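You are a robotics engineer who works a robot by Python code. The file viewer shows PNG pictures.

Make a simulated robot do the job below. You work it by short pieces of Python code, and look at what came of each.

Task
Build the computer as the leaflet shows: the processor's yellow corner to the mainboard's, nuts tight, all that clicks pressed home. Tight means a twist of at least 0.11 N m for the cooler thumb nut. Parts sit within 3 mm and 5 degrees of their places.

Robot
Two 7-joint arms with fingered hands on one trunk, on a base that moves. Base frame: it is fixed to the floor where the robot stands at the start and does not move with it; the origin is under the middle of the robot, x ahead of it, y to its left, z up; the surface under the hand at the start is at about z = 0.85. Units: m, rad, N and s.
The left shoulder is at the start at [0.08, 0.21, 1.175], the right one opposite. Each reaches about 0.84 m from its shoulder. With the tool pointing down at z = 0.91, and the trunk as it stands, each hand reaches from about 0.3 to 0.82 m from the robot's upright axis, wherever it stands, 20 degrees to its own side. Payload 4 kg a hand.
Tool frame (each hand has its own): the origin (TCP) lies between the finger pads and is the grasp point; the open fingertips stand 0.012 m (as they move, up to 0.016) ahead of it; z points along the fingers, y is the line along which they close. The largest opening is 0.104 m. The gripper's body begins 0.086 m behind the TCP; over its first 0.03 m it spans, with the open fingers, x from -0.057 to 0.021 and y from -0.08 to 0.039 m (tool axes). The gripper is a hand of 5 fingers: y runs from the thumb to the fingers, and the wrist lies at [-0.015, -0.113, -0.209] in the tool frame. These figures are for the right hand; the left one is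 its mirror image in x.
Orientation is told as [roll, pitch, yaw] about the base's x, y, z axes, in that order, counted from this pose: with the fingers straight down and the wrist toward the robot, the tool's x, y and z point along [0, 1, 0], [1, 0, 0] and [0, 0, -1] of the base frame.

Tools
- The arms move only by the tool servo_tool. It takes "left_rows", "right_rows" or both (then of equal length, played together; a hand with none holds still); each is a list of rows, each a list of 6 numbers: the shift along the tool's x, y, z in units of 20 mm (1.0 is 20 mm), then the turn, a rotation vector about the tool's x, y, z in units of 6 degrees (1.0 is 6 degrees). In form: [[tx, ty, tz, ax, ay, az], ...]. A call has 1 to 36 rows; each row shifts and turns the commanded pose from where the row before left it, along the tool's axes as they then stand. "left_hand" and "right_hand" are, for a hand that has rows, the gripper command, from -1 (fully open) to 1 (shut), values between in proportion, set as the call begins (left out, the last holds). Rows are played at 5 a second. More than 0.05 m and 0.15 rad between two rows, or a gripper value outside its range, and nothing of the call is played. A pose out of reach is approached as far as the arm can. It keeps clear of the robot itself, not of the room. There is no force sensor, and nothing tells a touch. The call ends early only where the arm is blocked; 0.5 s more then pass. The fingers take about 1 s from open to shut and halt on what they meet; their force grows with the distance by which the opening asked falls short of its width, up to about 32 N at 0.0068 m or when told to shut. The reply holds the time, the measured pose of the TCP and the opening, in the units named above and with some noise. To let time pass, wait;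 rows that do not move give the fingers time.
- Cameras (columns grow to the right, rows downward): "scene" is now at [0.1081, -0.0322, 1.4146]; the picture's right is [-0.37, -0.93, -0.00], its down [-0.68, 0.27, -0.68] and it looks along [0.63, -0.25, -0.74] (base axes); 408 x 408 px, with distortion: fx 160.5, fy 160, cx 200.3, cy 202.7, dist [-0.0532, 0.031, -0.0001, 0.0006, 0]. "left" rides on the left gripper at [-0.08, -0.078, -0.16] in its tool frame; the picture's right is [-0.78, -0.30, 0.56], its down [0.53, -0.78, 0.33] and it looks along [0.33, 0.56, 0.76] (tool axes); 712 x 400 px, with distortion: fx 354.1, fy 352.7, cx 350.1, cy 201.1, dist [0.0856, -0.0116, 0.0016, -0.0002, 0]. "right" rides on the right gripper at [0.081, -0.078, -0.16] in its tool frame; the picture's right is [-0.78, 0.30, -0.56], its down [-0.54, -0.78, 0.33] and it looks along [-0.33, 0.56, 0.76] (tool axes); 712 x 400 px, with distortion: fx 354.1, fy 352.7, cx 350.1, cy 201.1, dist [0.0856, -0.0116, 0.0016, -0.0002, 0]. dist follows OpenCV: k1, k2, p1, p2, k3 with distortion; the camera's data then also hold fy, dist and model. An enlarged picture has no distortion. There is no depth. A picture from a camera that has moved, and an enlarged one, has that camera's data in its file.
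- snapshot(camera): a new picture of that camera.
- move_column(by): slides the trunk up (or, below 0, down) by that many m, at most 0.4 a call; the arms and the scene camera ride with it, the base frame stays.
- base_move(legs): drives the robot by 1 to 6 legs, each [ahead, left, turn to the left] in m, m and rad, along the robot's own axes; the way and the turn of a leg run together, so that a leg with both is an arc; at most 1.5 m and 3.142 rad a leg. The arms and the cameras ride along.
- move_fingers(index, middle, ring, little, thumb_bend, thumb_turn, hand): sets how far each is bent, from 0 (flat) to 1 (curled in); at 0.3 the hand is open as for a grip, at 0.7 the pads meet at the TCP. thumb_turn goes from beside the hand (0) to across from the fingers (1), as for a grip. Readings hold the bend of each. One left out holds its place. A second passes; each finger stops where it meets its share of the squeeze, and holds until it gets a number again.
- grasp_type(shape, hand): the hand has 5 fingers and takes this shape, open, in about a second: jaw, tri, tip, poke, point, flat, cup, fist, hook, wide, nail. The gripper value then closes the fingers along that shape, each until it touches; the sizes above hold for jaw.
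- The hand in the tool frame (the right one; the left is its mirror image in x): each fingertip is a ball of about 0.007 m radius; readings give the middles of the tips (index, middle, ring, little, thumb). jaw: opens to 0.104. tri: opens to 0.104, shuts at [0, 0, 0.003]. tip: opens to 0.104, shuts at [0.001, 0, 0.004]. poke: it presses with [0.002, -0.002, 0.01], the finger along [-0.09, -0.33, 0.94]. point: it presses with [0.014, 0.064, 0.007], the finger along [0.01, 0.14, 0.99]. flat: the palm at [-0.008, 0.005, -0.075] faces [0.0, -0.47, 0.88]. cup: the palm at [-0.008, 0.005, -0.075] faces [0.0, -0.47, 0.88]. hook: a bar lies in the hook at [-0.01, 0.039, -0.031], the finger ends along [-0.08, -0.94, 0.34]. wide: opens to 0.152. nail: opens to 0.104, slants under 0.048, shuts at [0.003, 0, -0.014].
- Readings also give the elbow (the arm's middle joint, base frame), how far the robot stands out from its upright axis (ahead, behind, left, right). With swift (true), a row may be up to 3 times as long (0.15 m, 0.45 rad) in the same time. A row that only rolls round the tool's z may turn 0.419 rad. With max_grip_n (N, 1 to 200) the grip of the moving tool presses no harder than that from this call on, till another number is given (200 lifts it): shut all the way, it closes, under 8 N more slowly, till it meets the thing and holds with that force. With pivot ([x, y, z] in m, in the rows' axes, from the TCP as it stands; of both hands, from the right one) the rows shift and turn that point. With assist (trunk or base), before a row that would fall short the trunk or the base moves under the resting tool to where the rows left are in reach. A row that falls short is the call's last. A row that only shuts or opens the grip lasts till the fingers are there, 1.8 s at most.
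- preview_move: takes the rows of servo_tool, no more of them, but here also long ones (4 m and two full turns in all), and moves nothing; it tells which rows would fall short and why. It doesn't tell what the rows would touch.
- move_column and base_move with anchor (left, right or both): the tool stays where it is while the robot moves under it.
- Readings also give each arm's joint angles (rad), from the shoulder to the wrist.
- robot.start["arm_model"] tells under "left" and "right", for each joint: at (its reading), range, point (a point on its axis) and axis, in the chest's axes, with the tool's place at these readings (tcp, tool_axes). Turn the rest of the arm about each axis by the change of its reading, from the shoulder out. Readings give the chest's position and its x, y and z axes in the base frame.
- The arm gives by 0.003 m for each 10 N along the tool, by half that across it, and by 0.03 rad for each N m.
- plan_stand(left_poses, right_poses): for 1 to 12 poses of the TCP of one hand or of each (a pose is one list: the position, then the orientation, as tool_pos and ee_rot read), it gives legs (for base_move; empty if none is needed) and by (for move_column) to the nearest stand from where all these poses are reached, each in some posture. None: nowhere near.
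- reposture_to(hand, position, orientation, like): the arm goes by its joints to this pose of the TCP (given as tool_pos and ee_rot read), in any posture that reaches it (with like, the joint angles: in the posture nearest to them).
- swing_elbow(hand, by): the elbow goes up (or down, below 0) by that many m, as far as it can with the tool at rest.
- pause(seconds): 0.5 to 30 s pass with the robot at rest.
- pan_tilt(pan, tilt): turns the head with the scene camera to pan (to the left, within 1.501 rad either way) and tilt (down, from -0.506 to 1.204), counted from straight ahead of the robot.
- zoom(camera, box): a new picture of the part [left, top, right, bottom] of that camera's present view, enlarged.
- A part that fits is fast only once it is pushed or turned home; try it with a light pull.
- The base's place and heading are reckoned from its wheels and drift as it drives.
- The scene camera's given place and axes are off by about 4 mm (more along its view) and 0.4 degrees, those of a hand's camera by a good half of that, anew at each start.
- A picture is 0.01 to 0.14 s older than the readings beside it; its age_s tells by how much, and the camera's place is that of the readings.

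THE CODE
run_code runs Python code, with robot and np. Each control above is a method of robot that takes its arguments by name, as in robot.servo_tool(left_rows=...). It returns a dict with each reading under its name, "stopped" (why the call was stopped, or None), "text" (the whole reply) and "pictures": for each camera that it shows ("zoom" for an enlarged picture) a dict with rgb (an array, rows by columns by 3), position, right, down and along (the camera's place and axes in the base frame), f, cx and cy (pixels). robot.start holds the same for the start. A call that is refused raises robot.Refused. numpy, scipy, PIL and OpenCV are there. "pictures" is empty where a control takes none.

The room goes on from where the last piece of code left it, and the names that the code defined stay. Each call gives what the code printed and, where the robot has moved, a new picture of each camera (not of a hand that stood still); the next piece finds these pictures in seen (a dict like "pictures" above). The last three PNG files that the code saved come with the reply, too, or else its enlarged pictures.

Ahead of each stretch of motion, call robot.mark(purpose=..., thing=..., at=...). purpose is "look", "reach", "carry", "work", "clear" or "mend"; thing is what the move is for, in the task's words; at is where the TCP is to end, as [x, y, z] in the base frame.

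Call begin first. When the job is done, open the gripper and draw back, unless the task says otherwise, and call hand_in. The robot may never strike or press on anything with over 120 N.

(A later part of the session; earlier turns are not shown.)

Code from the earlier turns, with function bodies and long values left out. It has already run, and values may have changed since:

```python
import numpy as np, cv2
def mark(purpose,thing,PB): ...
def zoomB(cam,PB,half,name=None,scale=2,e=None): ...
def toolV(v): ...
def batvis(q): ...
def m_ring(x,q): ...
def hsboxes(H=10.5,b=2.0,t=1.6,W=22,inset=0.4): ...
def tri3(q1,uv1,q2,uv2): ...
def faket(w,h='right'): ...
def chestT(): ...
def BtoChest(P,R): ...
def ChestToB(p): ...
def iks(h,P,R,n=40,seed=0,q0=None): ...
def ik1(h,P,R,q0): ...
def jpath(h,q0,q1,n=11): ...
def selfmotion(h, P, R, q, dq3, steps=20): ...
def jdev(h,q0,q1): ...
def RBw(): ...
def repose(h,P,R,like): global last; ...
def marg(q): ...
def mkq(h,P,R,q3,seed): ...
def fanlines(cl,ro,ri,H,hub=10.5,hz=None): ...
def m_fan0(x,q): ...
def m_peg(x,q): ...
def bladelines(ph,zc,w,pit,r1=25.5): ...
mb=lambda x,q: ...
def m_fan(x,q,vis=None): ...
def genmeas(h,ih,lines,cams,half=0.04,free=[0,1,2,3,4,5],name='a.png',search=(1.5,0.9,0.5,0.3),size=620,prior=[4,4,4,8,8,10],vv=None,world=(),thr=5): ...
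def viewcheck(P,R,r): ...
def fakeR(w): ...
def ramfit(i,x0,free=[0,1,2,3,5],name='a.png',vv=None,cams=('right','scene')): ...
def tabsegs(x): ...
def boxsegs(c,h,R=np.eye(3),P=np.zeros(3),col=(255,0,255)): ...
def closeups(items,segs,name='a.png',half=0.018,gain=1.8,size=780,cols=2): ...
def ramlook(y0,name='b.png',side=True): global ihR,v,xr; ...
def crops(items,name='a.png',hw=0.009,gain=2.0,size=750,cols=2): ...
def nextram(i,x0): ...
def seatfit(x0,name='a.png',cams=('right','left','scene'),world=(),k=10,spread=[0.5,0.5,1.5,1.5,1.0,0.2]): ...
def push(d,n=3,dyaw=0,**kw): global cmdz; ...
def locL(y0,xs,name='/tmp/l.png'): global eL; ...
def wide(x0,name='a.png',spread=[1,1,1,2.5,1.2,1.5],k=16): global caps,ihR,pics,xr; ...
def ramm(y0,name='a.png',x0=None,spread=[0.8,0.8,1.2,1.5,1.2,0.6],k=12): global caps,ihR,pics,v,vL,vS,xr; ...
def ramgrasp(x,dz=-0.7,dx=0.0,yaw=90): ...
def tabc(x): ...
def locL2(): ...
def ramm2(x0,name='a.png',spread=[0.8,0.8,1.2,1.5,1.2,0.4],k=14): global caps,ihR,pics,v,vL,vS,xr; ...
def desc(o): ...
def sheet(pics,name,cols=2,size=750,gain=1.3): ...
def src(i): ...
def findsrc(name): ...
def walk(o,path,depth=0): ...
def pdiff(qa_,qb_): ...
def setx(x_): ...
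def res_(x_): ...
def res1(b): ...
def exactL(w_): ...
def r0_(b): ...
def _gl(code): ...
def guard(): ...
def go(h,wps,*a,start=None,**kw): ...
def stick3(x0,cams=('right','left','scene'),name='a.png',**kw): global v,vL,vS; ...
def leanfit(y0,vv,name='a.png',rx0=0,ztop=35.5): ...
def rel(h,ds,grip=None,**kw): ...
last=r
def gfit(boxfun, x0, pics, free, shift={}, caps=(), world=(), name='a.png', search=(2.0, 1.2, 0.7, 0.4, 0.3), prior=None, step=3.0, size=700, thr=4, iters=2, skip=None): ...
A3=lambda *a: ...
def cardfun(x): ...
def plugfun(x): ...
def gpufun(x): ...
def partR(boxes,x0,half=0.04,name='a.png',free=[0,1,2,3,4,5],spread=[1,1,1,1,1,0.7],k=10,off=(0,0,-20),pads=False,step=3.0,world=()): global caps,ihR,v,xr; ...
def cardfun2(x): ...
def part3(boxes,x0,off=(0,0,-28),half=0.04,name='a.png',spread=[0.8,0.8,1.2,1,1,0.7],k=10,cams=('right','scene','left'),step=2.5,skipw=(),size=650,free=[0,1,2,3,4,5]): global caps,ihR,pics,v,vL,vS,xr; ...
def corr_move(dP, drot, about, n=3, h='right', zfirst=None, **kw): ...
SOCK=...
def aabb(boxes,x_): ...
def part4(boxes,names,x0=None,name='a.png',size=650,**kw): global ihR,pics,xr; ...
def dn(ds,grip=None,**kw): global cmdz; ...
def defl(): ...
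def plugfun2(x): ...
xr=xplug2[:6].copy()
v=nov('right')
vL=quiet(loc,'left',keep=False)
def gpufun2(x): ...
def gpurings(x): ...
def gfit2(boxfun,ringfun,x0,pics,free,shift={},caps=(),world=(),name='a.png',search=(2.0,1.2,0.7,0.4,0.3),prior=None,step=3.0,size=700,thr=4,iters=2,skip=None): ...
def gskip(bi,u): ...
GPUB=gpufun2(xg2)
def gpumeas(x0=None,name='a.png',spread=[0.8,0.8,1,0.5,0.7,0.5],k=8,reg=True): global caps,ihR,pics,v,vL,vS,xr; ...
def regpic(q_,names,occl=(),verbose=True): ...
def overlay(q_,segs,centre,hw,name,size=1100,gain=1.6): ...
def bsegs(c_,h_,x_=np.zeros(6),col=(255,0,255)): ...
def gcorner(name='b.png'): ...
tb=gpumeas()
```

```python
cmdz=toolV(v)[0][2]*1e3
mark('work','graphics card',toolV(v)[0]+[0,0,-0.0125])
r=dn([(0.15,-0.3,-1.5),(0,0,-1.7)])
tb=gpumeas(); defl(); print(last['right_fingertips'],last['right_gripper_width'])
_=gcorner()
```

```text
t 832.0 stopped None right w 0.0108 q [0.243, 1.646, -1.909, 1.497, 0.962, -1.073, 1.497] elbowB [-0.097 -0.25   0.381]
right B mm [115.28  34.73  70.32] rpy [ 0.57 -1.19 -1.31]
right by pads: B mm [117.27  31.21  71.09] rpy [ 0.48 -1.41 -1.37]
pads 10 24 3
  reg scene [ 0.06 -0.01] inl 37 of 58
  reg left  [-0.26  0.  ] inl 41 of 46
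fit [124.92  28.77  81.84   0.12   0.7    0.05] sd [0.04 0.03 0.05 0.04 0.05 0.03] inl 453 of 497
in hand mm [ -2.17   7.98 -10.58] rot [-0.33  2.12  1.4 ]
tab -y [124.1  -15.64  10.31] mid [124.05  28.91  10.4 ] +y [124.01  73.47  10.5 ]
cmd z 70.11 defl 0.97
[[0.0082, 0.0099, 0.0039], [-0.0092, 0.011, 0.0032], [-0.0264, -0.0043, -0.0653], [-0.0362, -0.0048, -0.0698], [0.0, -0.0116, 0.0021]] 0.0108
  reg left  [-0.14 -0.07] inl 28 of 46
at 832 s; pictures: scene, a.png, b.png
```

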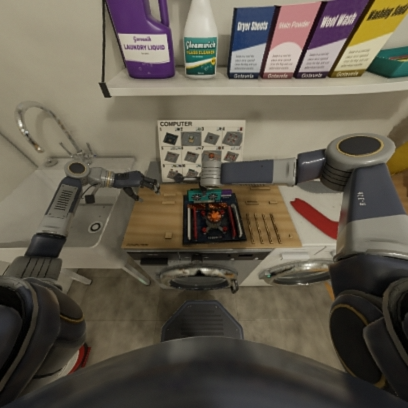

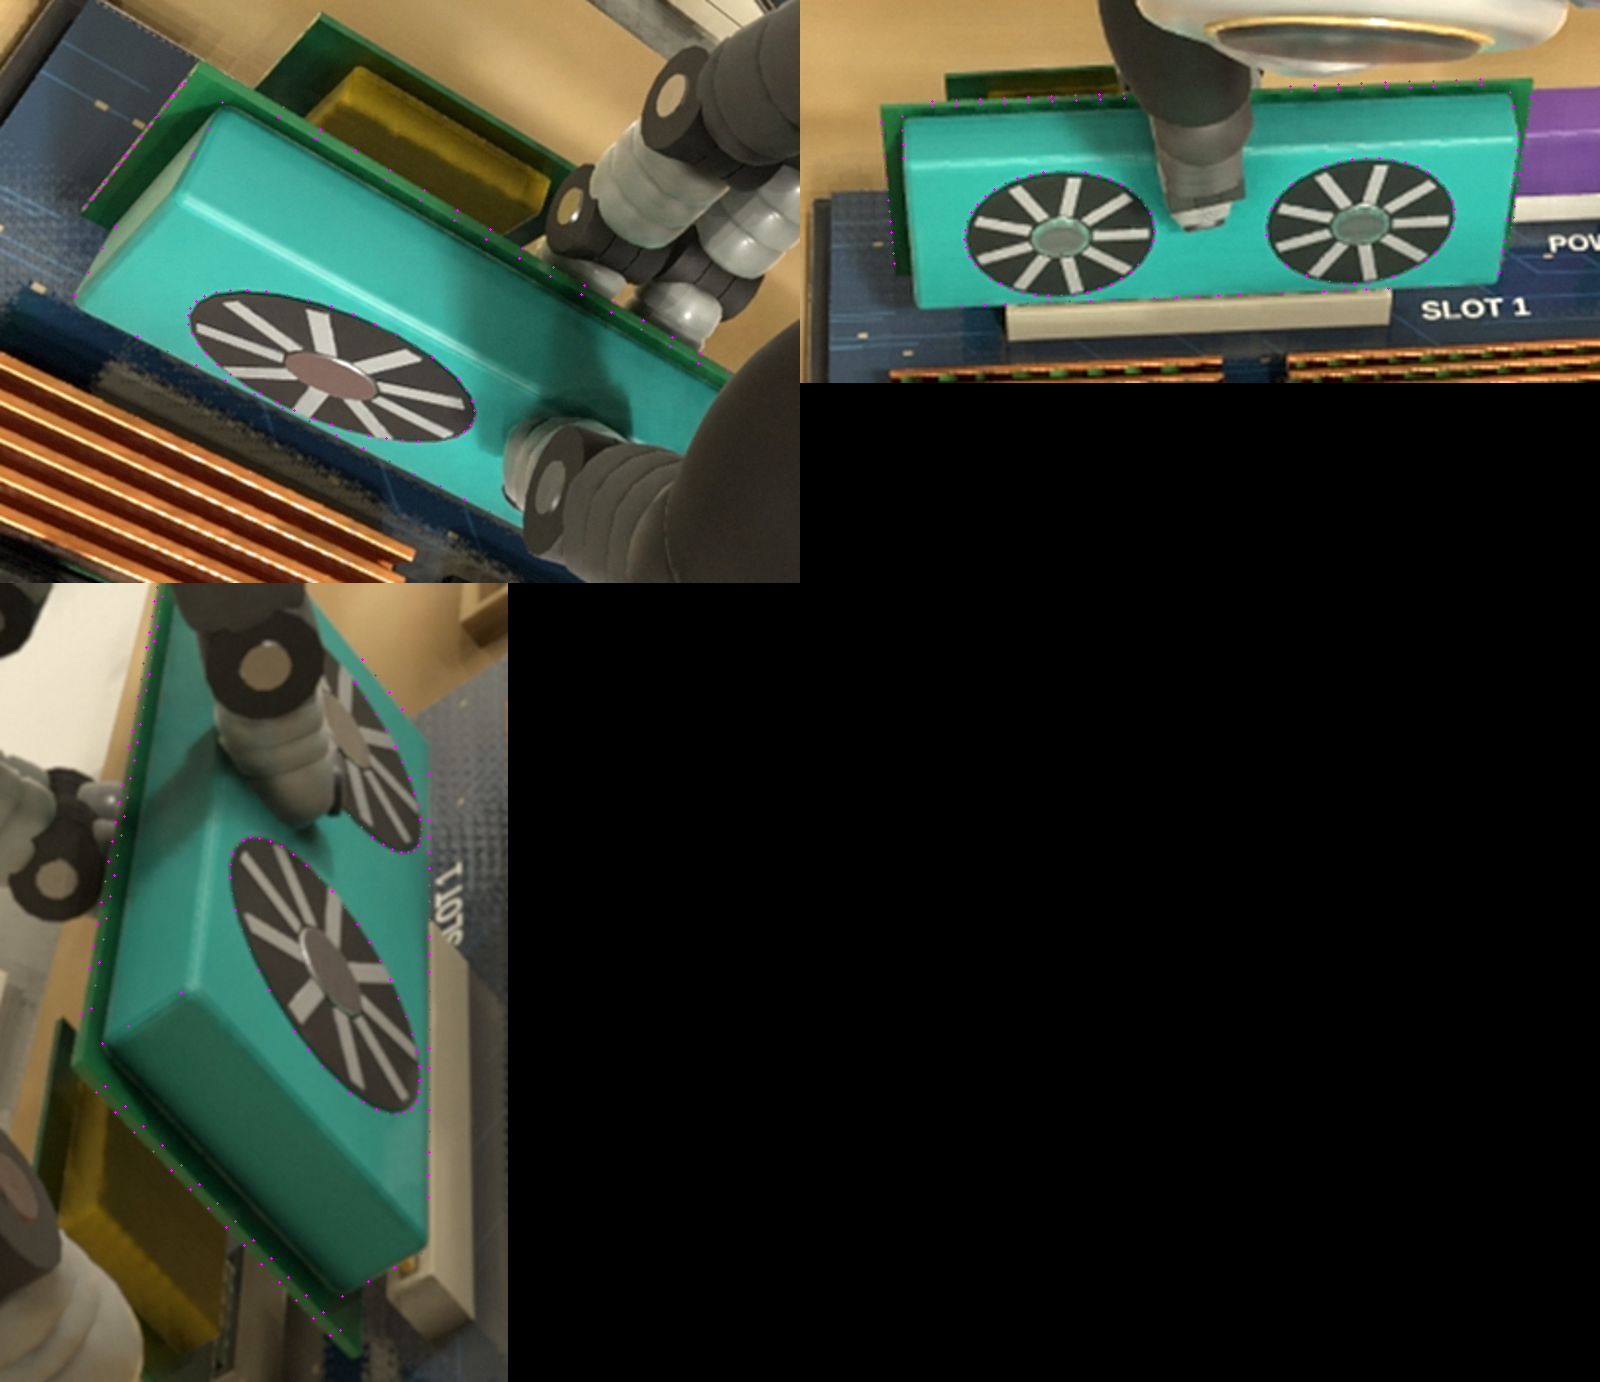

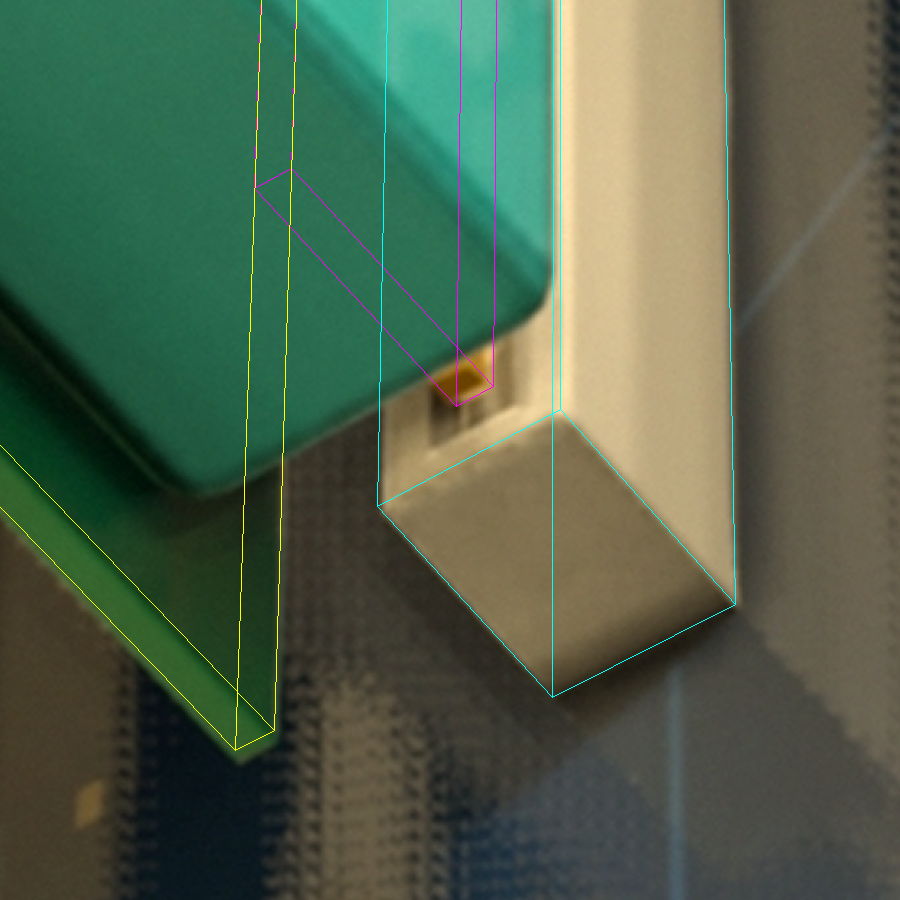

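```python
r=dn([(-0.1,1.0,0.2),(0,0.4,-0.8),(0,0,-1.5)])
tb=gpumeas(); defl(); print(last['right_fingertips'],last['right_gripper_width'])
_=gcorner()
```

```text
t 832.8 stopped None right w 0.0109 q [0.239, 1.642, -1.911, 1.494, 0.958, -1.075, 1.499] elbowB [-0.097 -0.25   0.377]
right B mm [116.11  35.43  70.42] rpy [ 0.63 -1.39 -1.37]
right by pads: B mm [117.32  32.07  70.16] rpy [ 0.42 -1.42 -1.38]
pads 10 24 3
  reg scene [0.25 0.04] inl 36 of 58
  reg left  [-0.13  0.  ] inl 42 of 46
fit [124.92  29.93  81.18  -0.73   0.81   0.1 ] sd [0.04 0.03 0.05 0.04 0.05 0.03] inl 452 of 495
in hand mm [ -1.87   7.93 -10.84] rot [-1.12  2.24  1.46]
tab -y [123.99 -15.54  10.32] mid [123.91  29.01   9.75] +y [123.82  73.57   9.18]
cmd z 68.01 defl 2.15
[[0.0082, 0.0099, 0.0039], [-0.0092, 0.011, 0.0032], [-0.0264, -0.0043, -0.0653], [-0.0362, -0.0048, -0.0698], [0.0, -0.0116, 0.0021]] 0.0109
  reg left  [-0.01 -0.15] inl 31 of 46
at 833 s; pictures: scene, a.png, b.png
```

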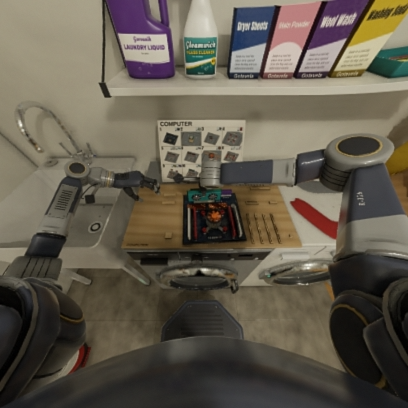

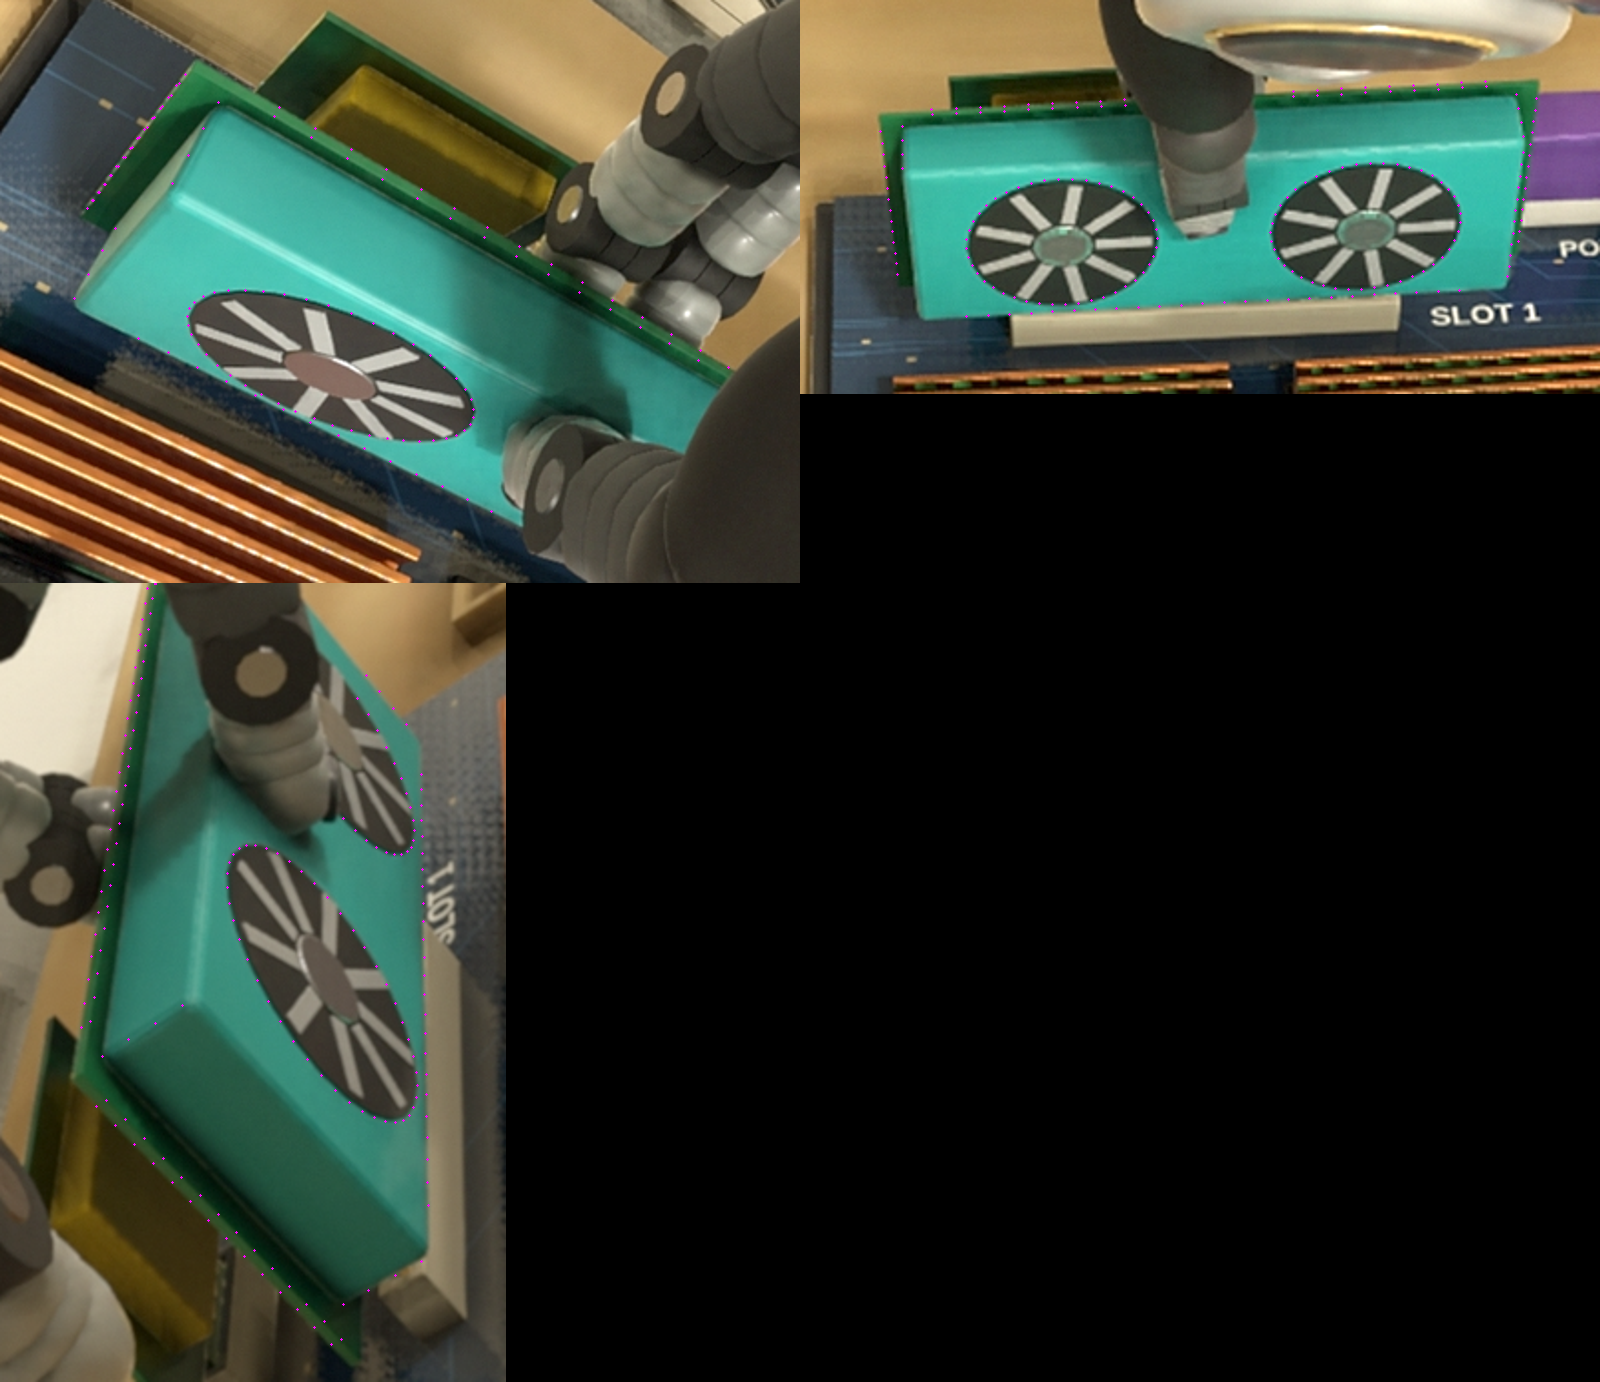

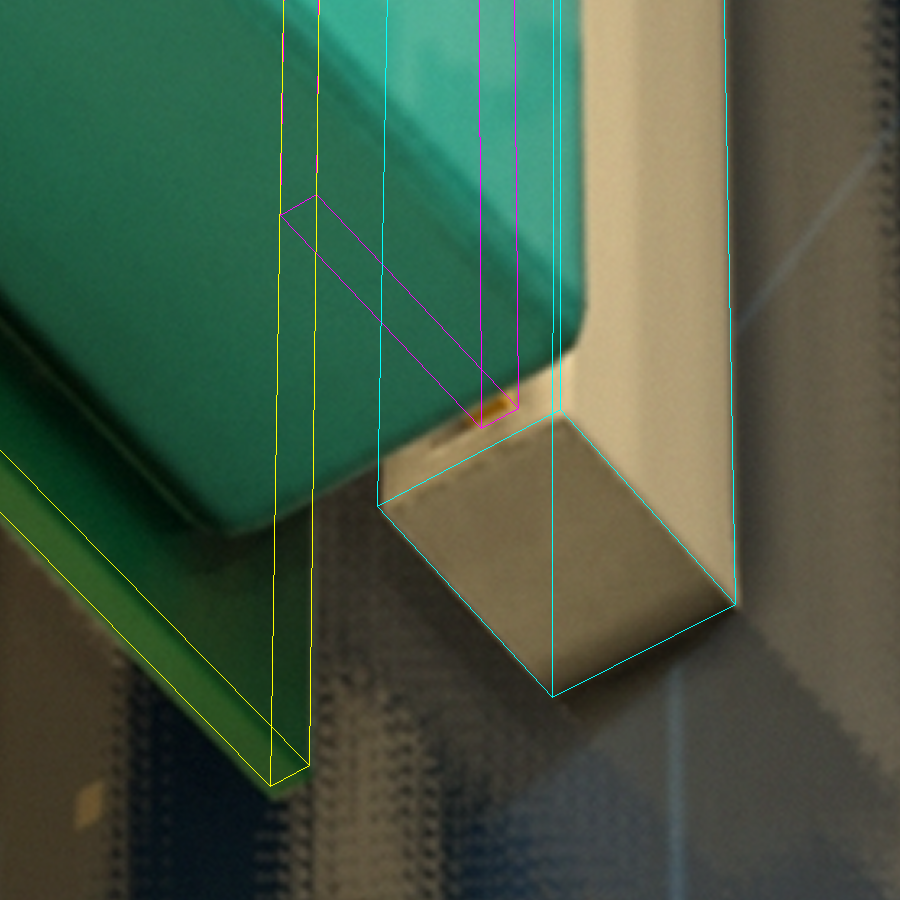

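```python
r=dn([(0,0,2.6),(0,0.5,1.0),(0,0.5,0)])
tb=gpumeas(); defl(); print(last['right_fingertips'],last['right_gripper_width'])
_=gcorner()
```

```text
t 834.2 stopped None right w 0.0108 q [0.236, 1.646, -1.904, 1.499, 0.962, -1.084, 1.501] elbowB [-0.095 -0.248  0.379]
right B mm [114.08  37.05  72.85] rpy [ 0.49 -1.28 -1.37]
right by pads: B mm [116.1   33.74  72.15] rpy [ 0.49 -1.4  -1.38]
pads 9 25 3
  reg scene [ 0.07 -0.07] inl 36 of 58
  reg left  [-0.19  0.1 ] inl 39 of 46
fit [123.6   31.2   82.98   1.     0.48   0.15] sd [0.05 0.03 0.05 0.05 0.05 0.03] inl 451 of 497
in hand mm [ -2.27   7.82 -10.66] rot [0.54 1.89 1.52]
tab -y [123.11 -12.11  10.78] mid [123.    32.44  11.55] +y [122.89  77.    12.33]
cmd z 71.61 defl 0.54
[[0.0082, 0.0099, 0.0039], [-0.0092, 0.011, 0.0032], [-0.0264, -0.0043, -0.0653], [-0.0362, -0.0048, -0.0698], [0.0, -0.0116, 0.0021]] 0.0108
  reg left  [-0.09  0.01] inl 30 of 45
at 834 s; pictures: scene, a.png, b.png
```

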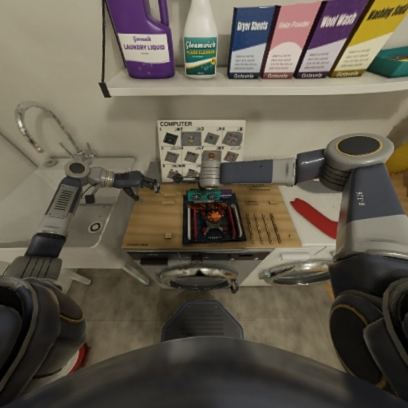

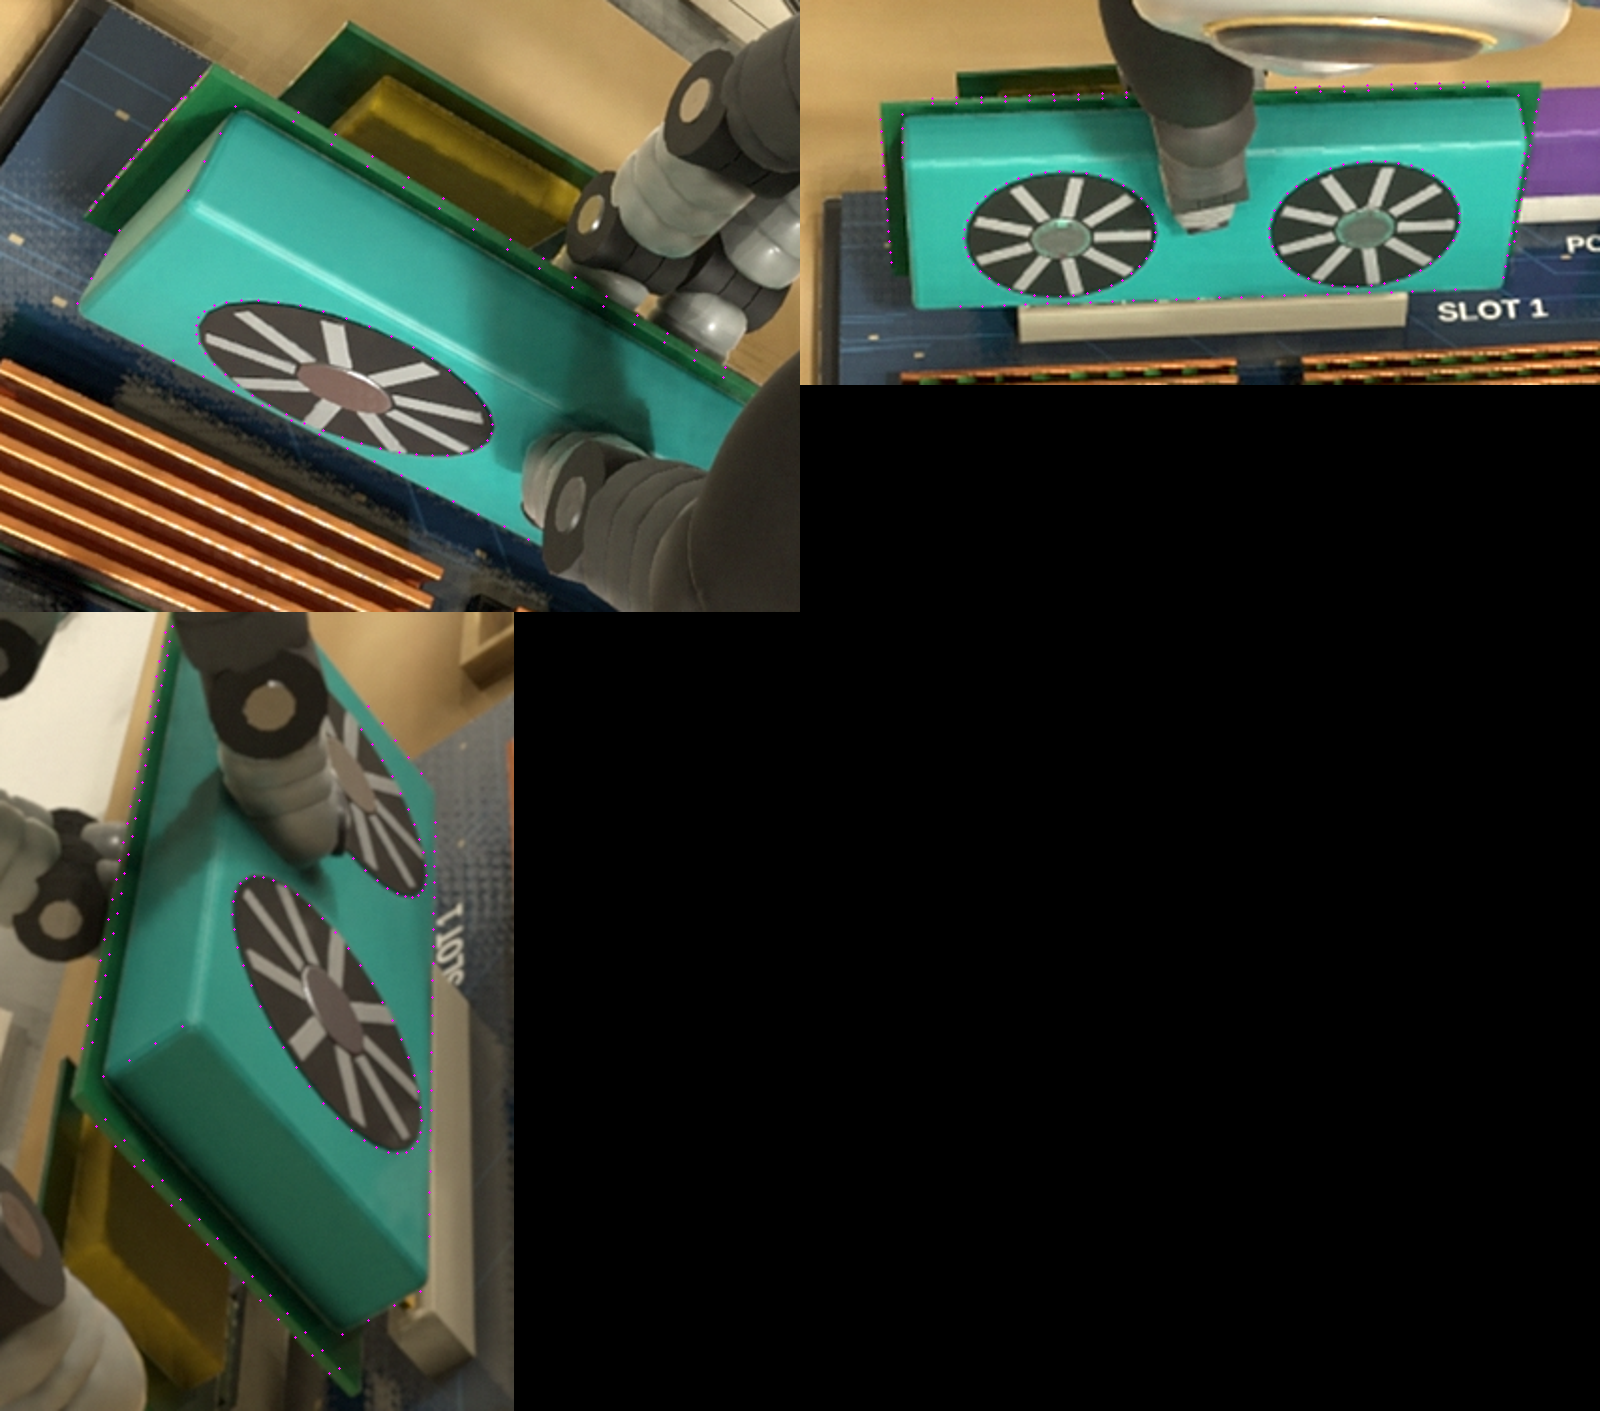

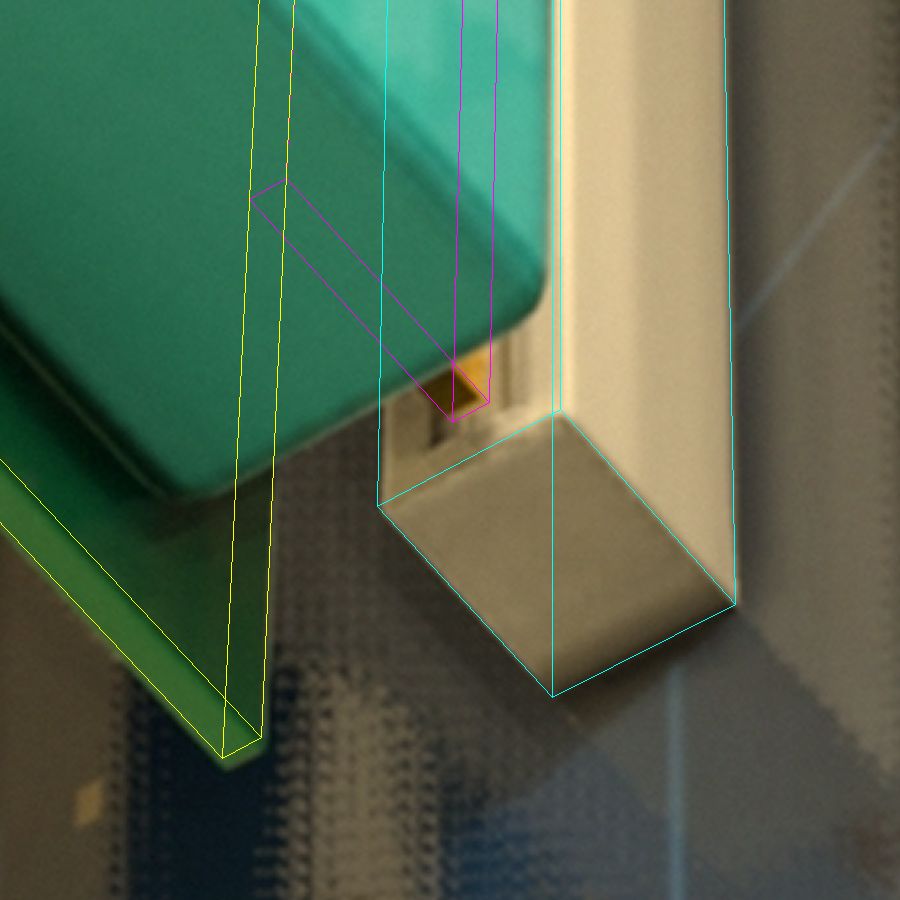

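```python
r=corr_move(A3(124.0,29.9,12.0)-tb,-xr[3:6]*[1,0.6,1],tb,n=2)
tb=gpumeas(); print(last['right_fingertips'],last['right_gripper_width'])
_=gcorner()
```

```text
t 834.8 stopped None right w 0.0108 q [0.227, 1.649, -1.909, 1.494, 0.956, -1.098, 1.499] elbowB [-0.097 -0.243  0.384]
right B mm [115.88  34.55  75.49] rpy [-0.59 -1.71 -1.35]
right by pads: B mm [116.99  32.25  72.51] rpy [-0.59 -1.77 -1.36]
pads 11 25 4
  reg scene [ 0.07 -0.24] inl 45 of 58
  reg left  [-0.2   0.04] inl 43 of 47
fit [124.51  29.87  83.4   -0.14   0.11   0.14] sd [0.05 0.04 0.05 0.05 0.05 0.04] inl 457 of 496
in hand mm [ -2.3    7.9  -10.63] rot [0.49 1.86 1.52]
tab -y [124.49 -14.86  12.07] mid [124.38  29.69  11.96] +y [124.27  74.25  11.85]
[[0.0082, 0.0099, 0.0039], [-0.0092, 0.011, 0.0032], [-0.0264, -0.0043, -0.0653], [-0.0362, -0.0048, -0.0698], [0.0, -0.0116, 0.0021]] 0.0108
  reg left  [-0.1  -0.04] inl 31 of 47
at 835 s; pictures: scene, a.png, b.png
```

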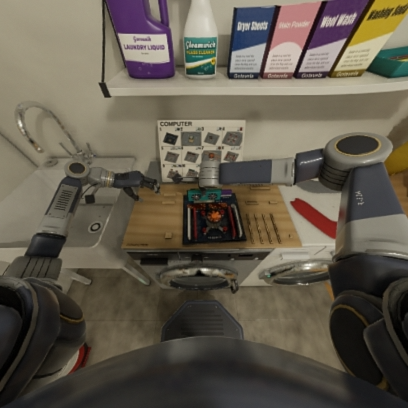

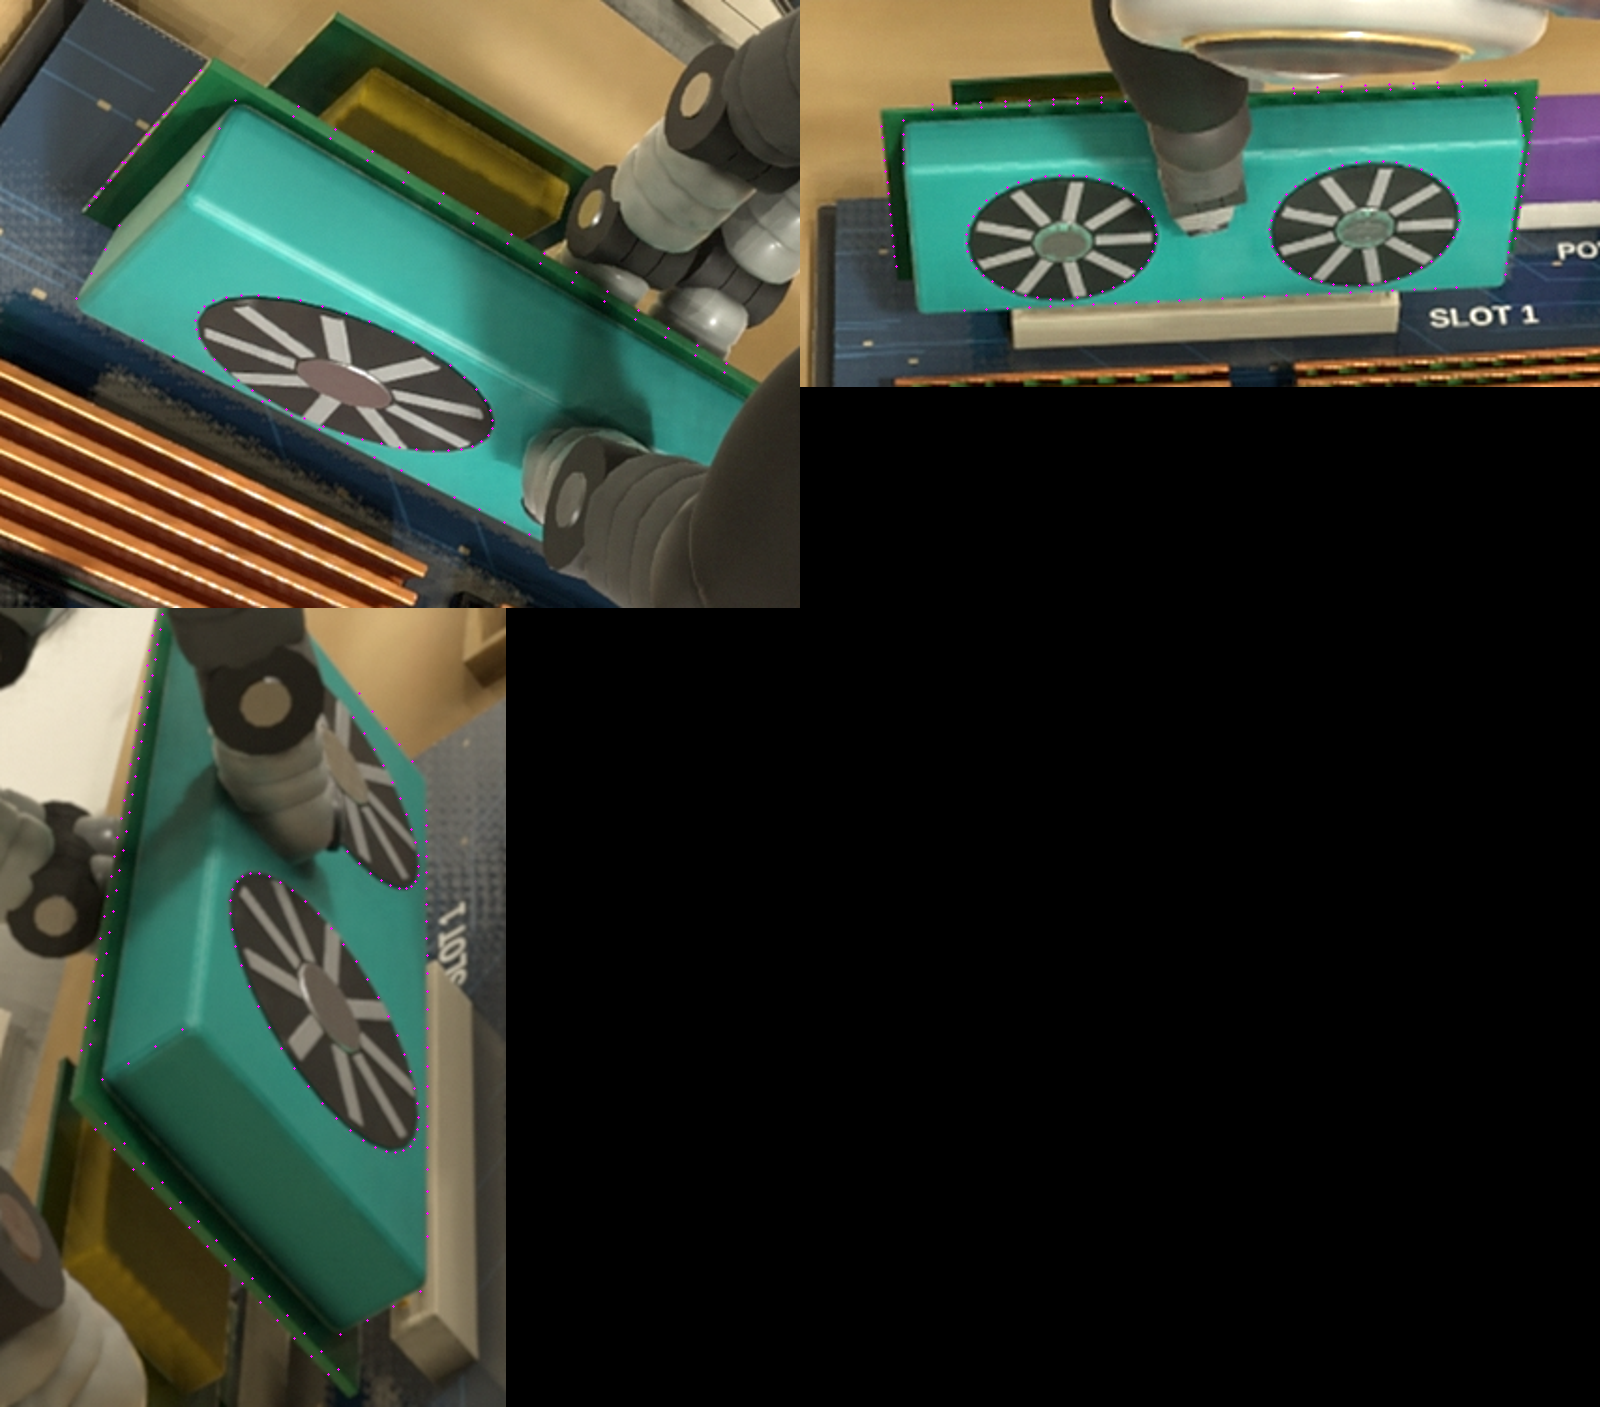

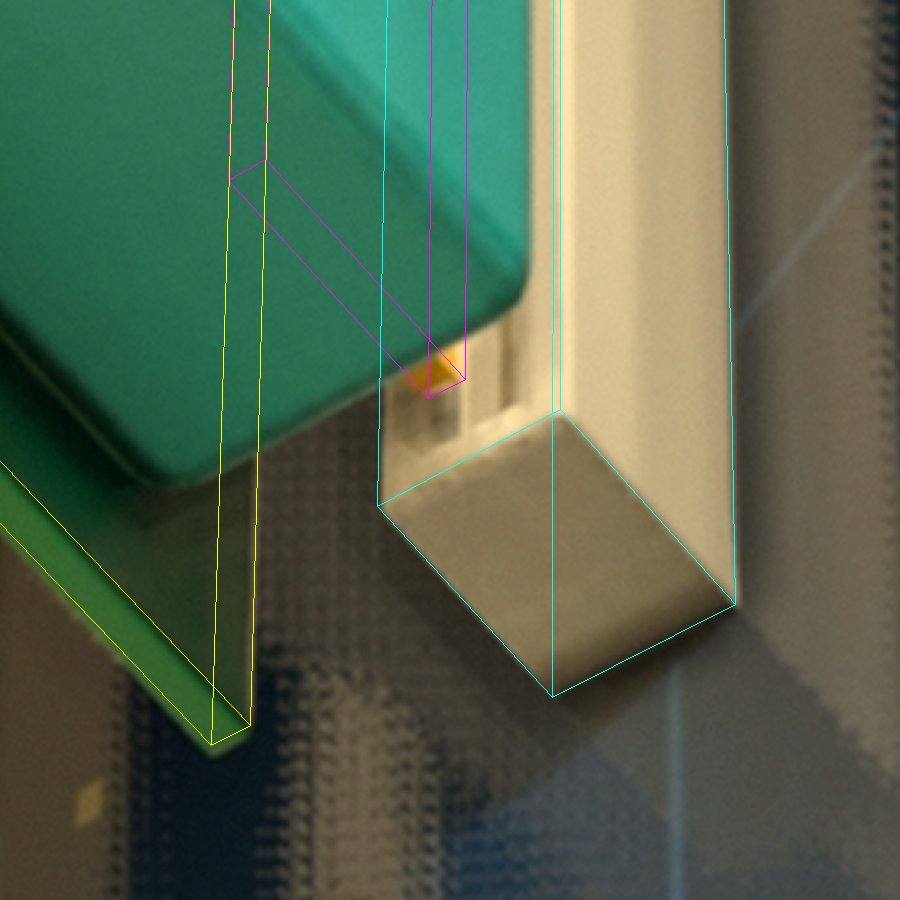

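```python
cmdz=toolV(v)[0][2]*1e3
r=dn([(-0.55,0.3,-0.8),(0,0,-1.5),(0,0,-1.7)])
tb=gpumeas(); defl(); print(last['right_fingertips'],last['right_gripper_width'])
_=gcorner()
```

```text
t 835.7 stopped None right w 0.0105 q [0.229, 1.641, -1.913, 1.494, 0.946, -1.093, 1.504] elbowB [-0.097 -0.249  0.374]
right B mm [116.13  34.86  68.85] rpy [-0.59 -1.82 -1.22]
right by pads: B mm [117.03  31.64  69.14] rpy [-0.58 -1.83 -1.34]
pads 10 24 4
  reg scene [0.24 0.02] inl 36 of 34
  reg left  [-0.18  0.05] inl 37 of 41
fit [124.61  29.14  79.97   0.38   0.74   0.06] sd [0.04 0.03 0.05 0.04 0.05 0.03] inl 460 of 495
in hand mm [ -2.42   7.97 -10.56] rot [1.   2.55 1.43]
tab -y [123.74 -14.95   8.24] mid [123.69  29.61   8.54] +y [123.65  74.17   8.83]
cmd z 68.51 defl 0.63
[[0.0083, 0.0101, 0.0038], [-0.0092, 0.011, 0.0032], [-0.0264, -0.0043, -0.0653], [-0.0362, -0.0048, -0.0698], [0.0, -0.0116, 0.0021]] 0.0105
  reg left  [-0.08 -0.03] inl 28 of 41
at 836 s; pictures: scene, right, a.png, b.png
```

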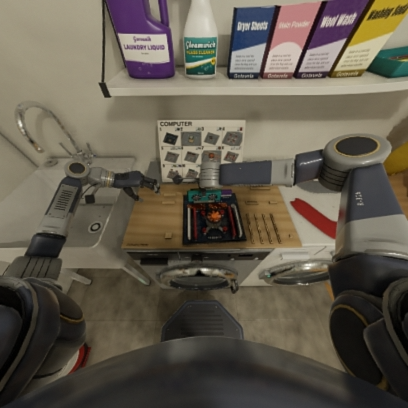

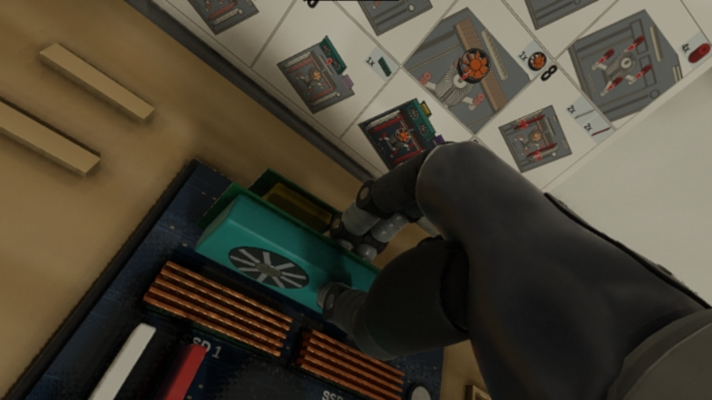

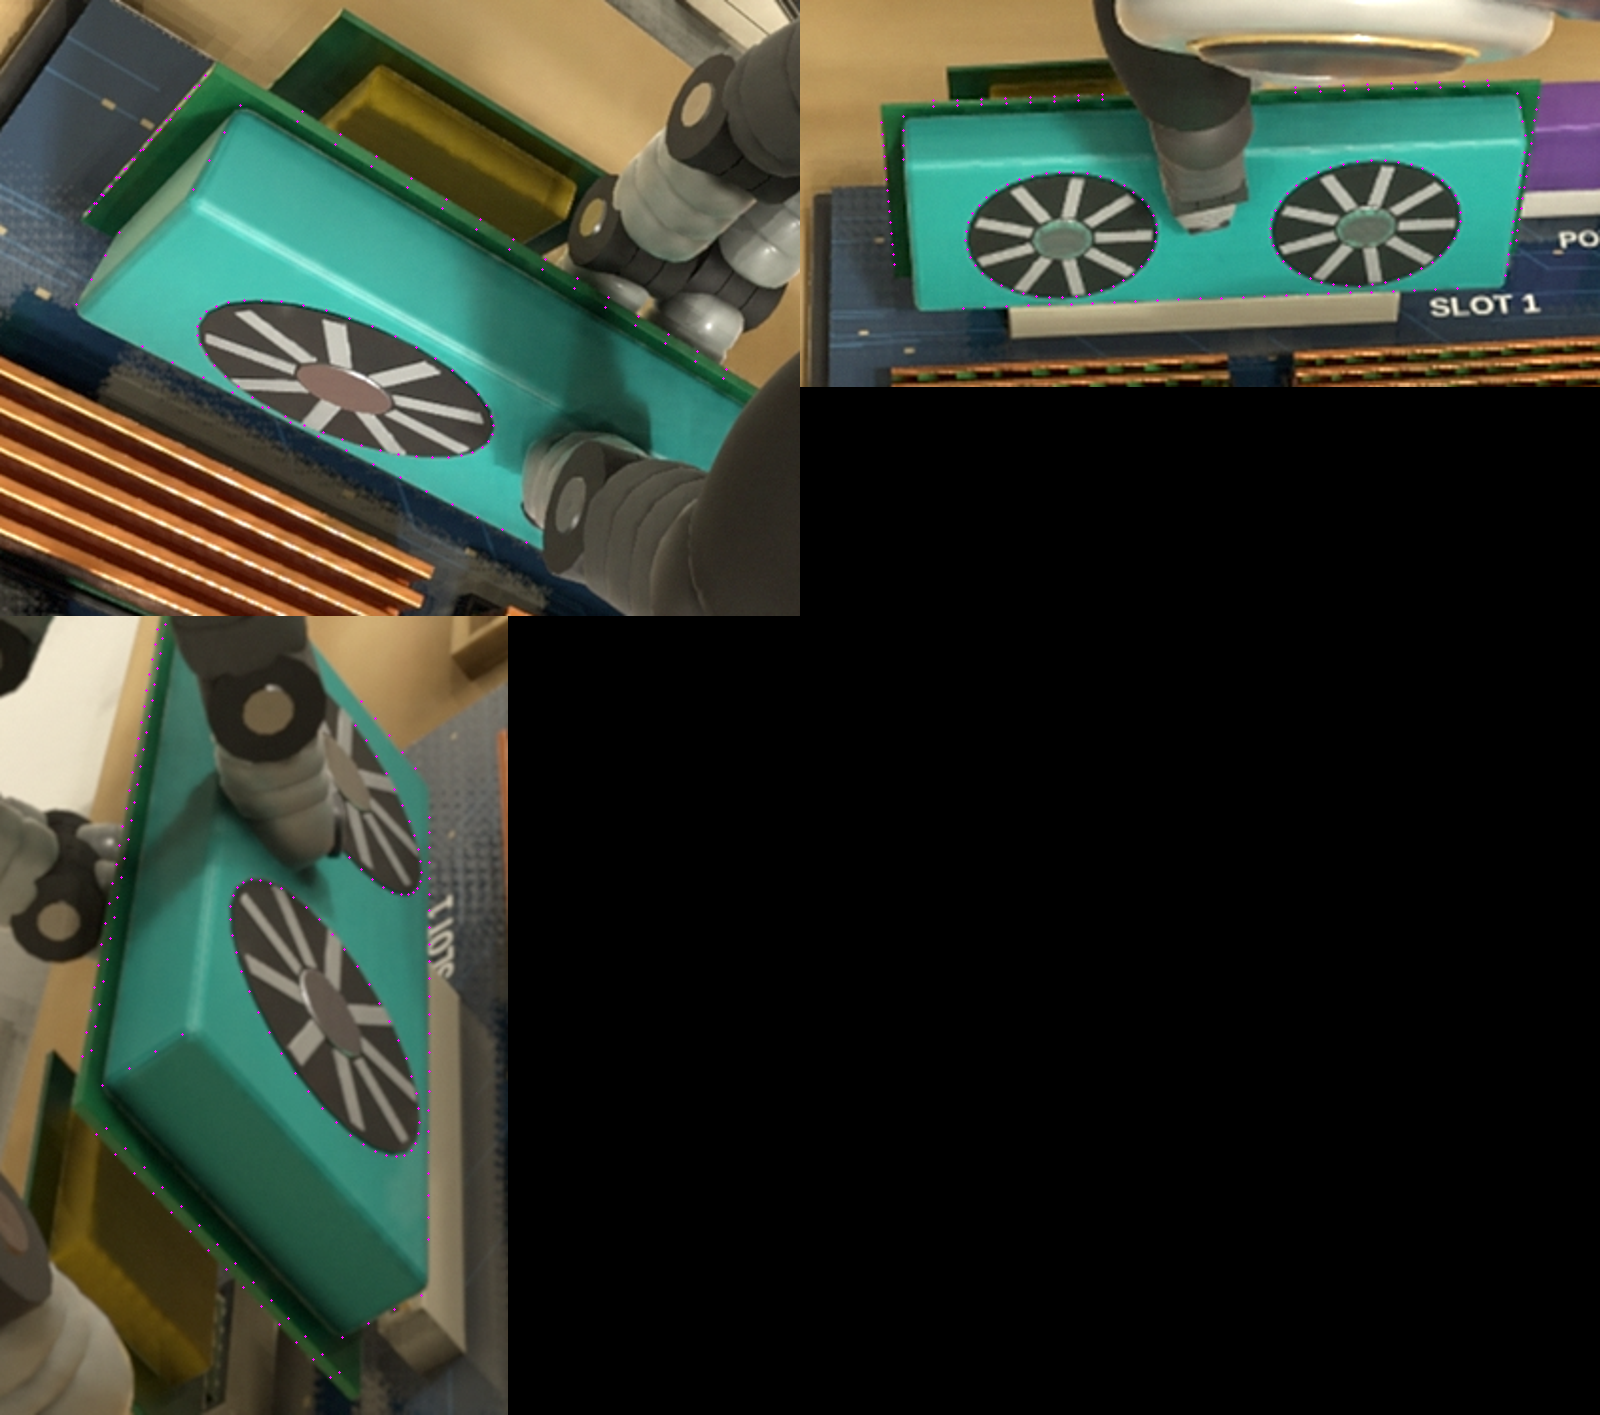

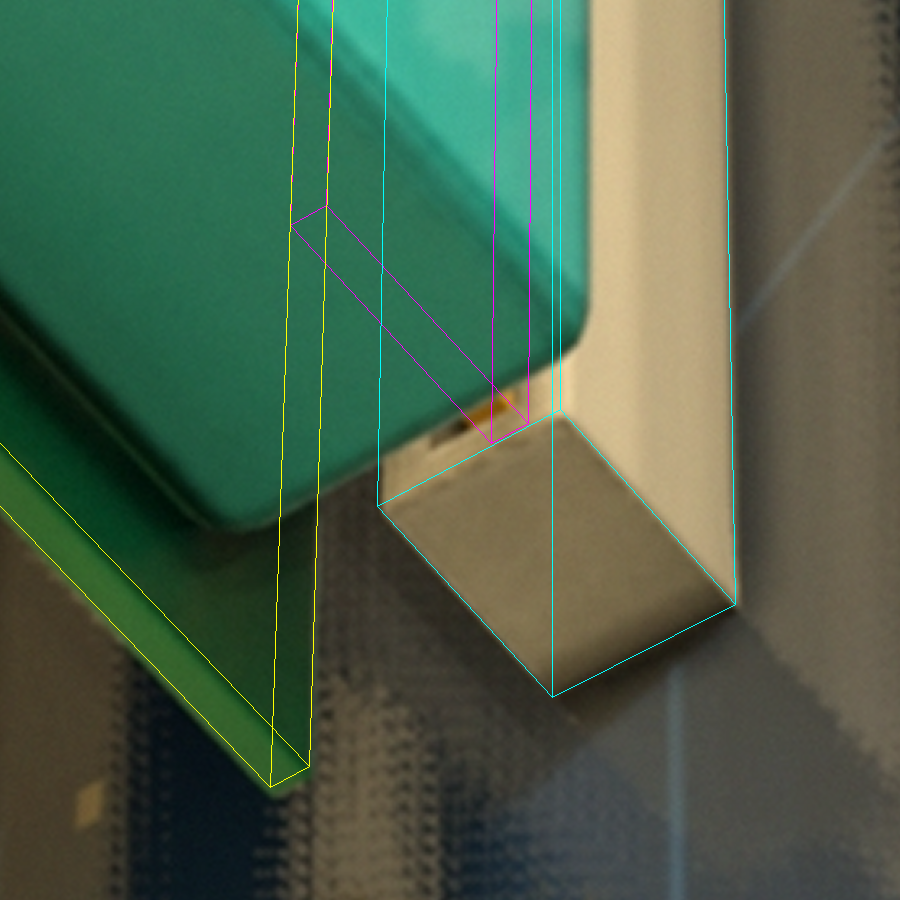

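```python
r=dn([(-0.2,0.2,-1),(-0.2,0,-2),(0,0,-2.5),(0,0,-2.75),(0,0,-2.75)],grip=1,max_grip_n=30)
tb=gpumeas(spread=[1,1,2,0.7,1,0.5],k=12); defl(); print(last['right_fingertips'],last['right_gripper_width'])
_=gcorner()
```

```text
t 837.1 stopped None right w 0.0075 q [0.222, 1.648, -1.937, 1.491, 0.948, -1.075, 1.52] elbowB [-0.098 -0.244  0.378]
right B mm [115.92  34.46  60.57] rpy [-0.57 -1.85 -1.29]
right by pads: B mm [116.86  31.41  61.38] rpy [-0.57 -2.06 -1.35]
pads 9 24 0
  reg scene [-0.01 -0.11] inl 26 of 24
  reg left  [-0.14  0.64] inl 5 of 4
fit [124.57  29.95  71.25  -0.09  -0.11  -0.13] sd [0.05 0.03 0.07 0.06 0.06 0.03] inl 365 of 497
in hand mm [-1.38  8.08 -9.58] rot [0.52 1.94 1.24]
tab -y [124.59 -14.73  -0.12] mid [124.7   29.83  -0.19] +y [124.8   74.39  -0.26]
cmd z 57.51 defl 3.86
[[0.0083, 0.0101, 0.0038], [-0.0082, 0.0111, 0.003], [-0.0264, -0.0043, -0.0653], [-0.0362, -0.0048, -0.0698], [0.0008, -0.0108, 0.0019]] 0.0075
  reg left  [-0.07  0.31] inl 6 of 4
at 837 s; pictures: scene, right, a.png, b.png
```

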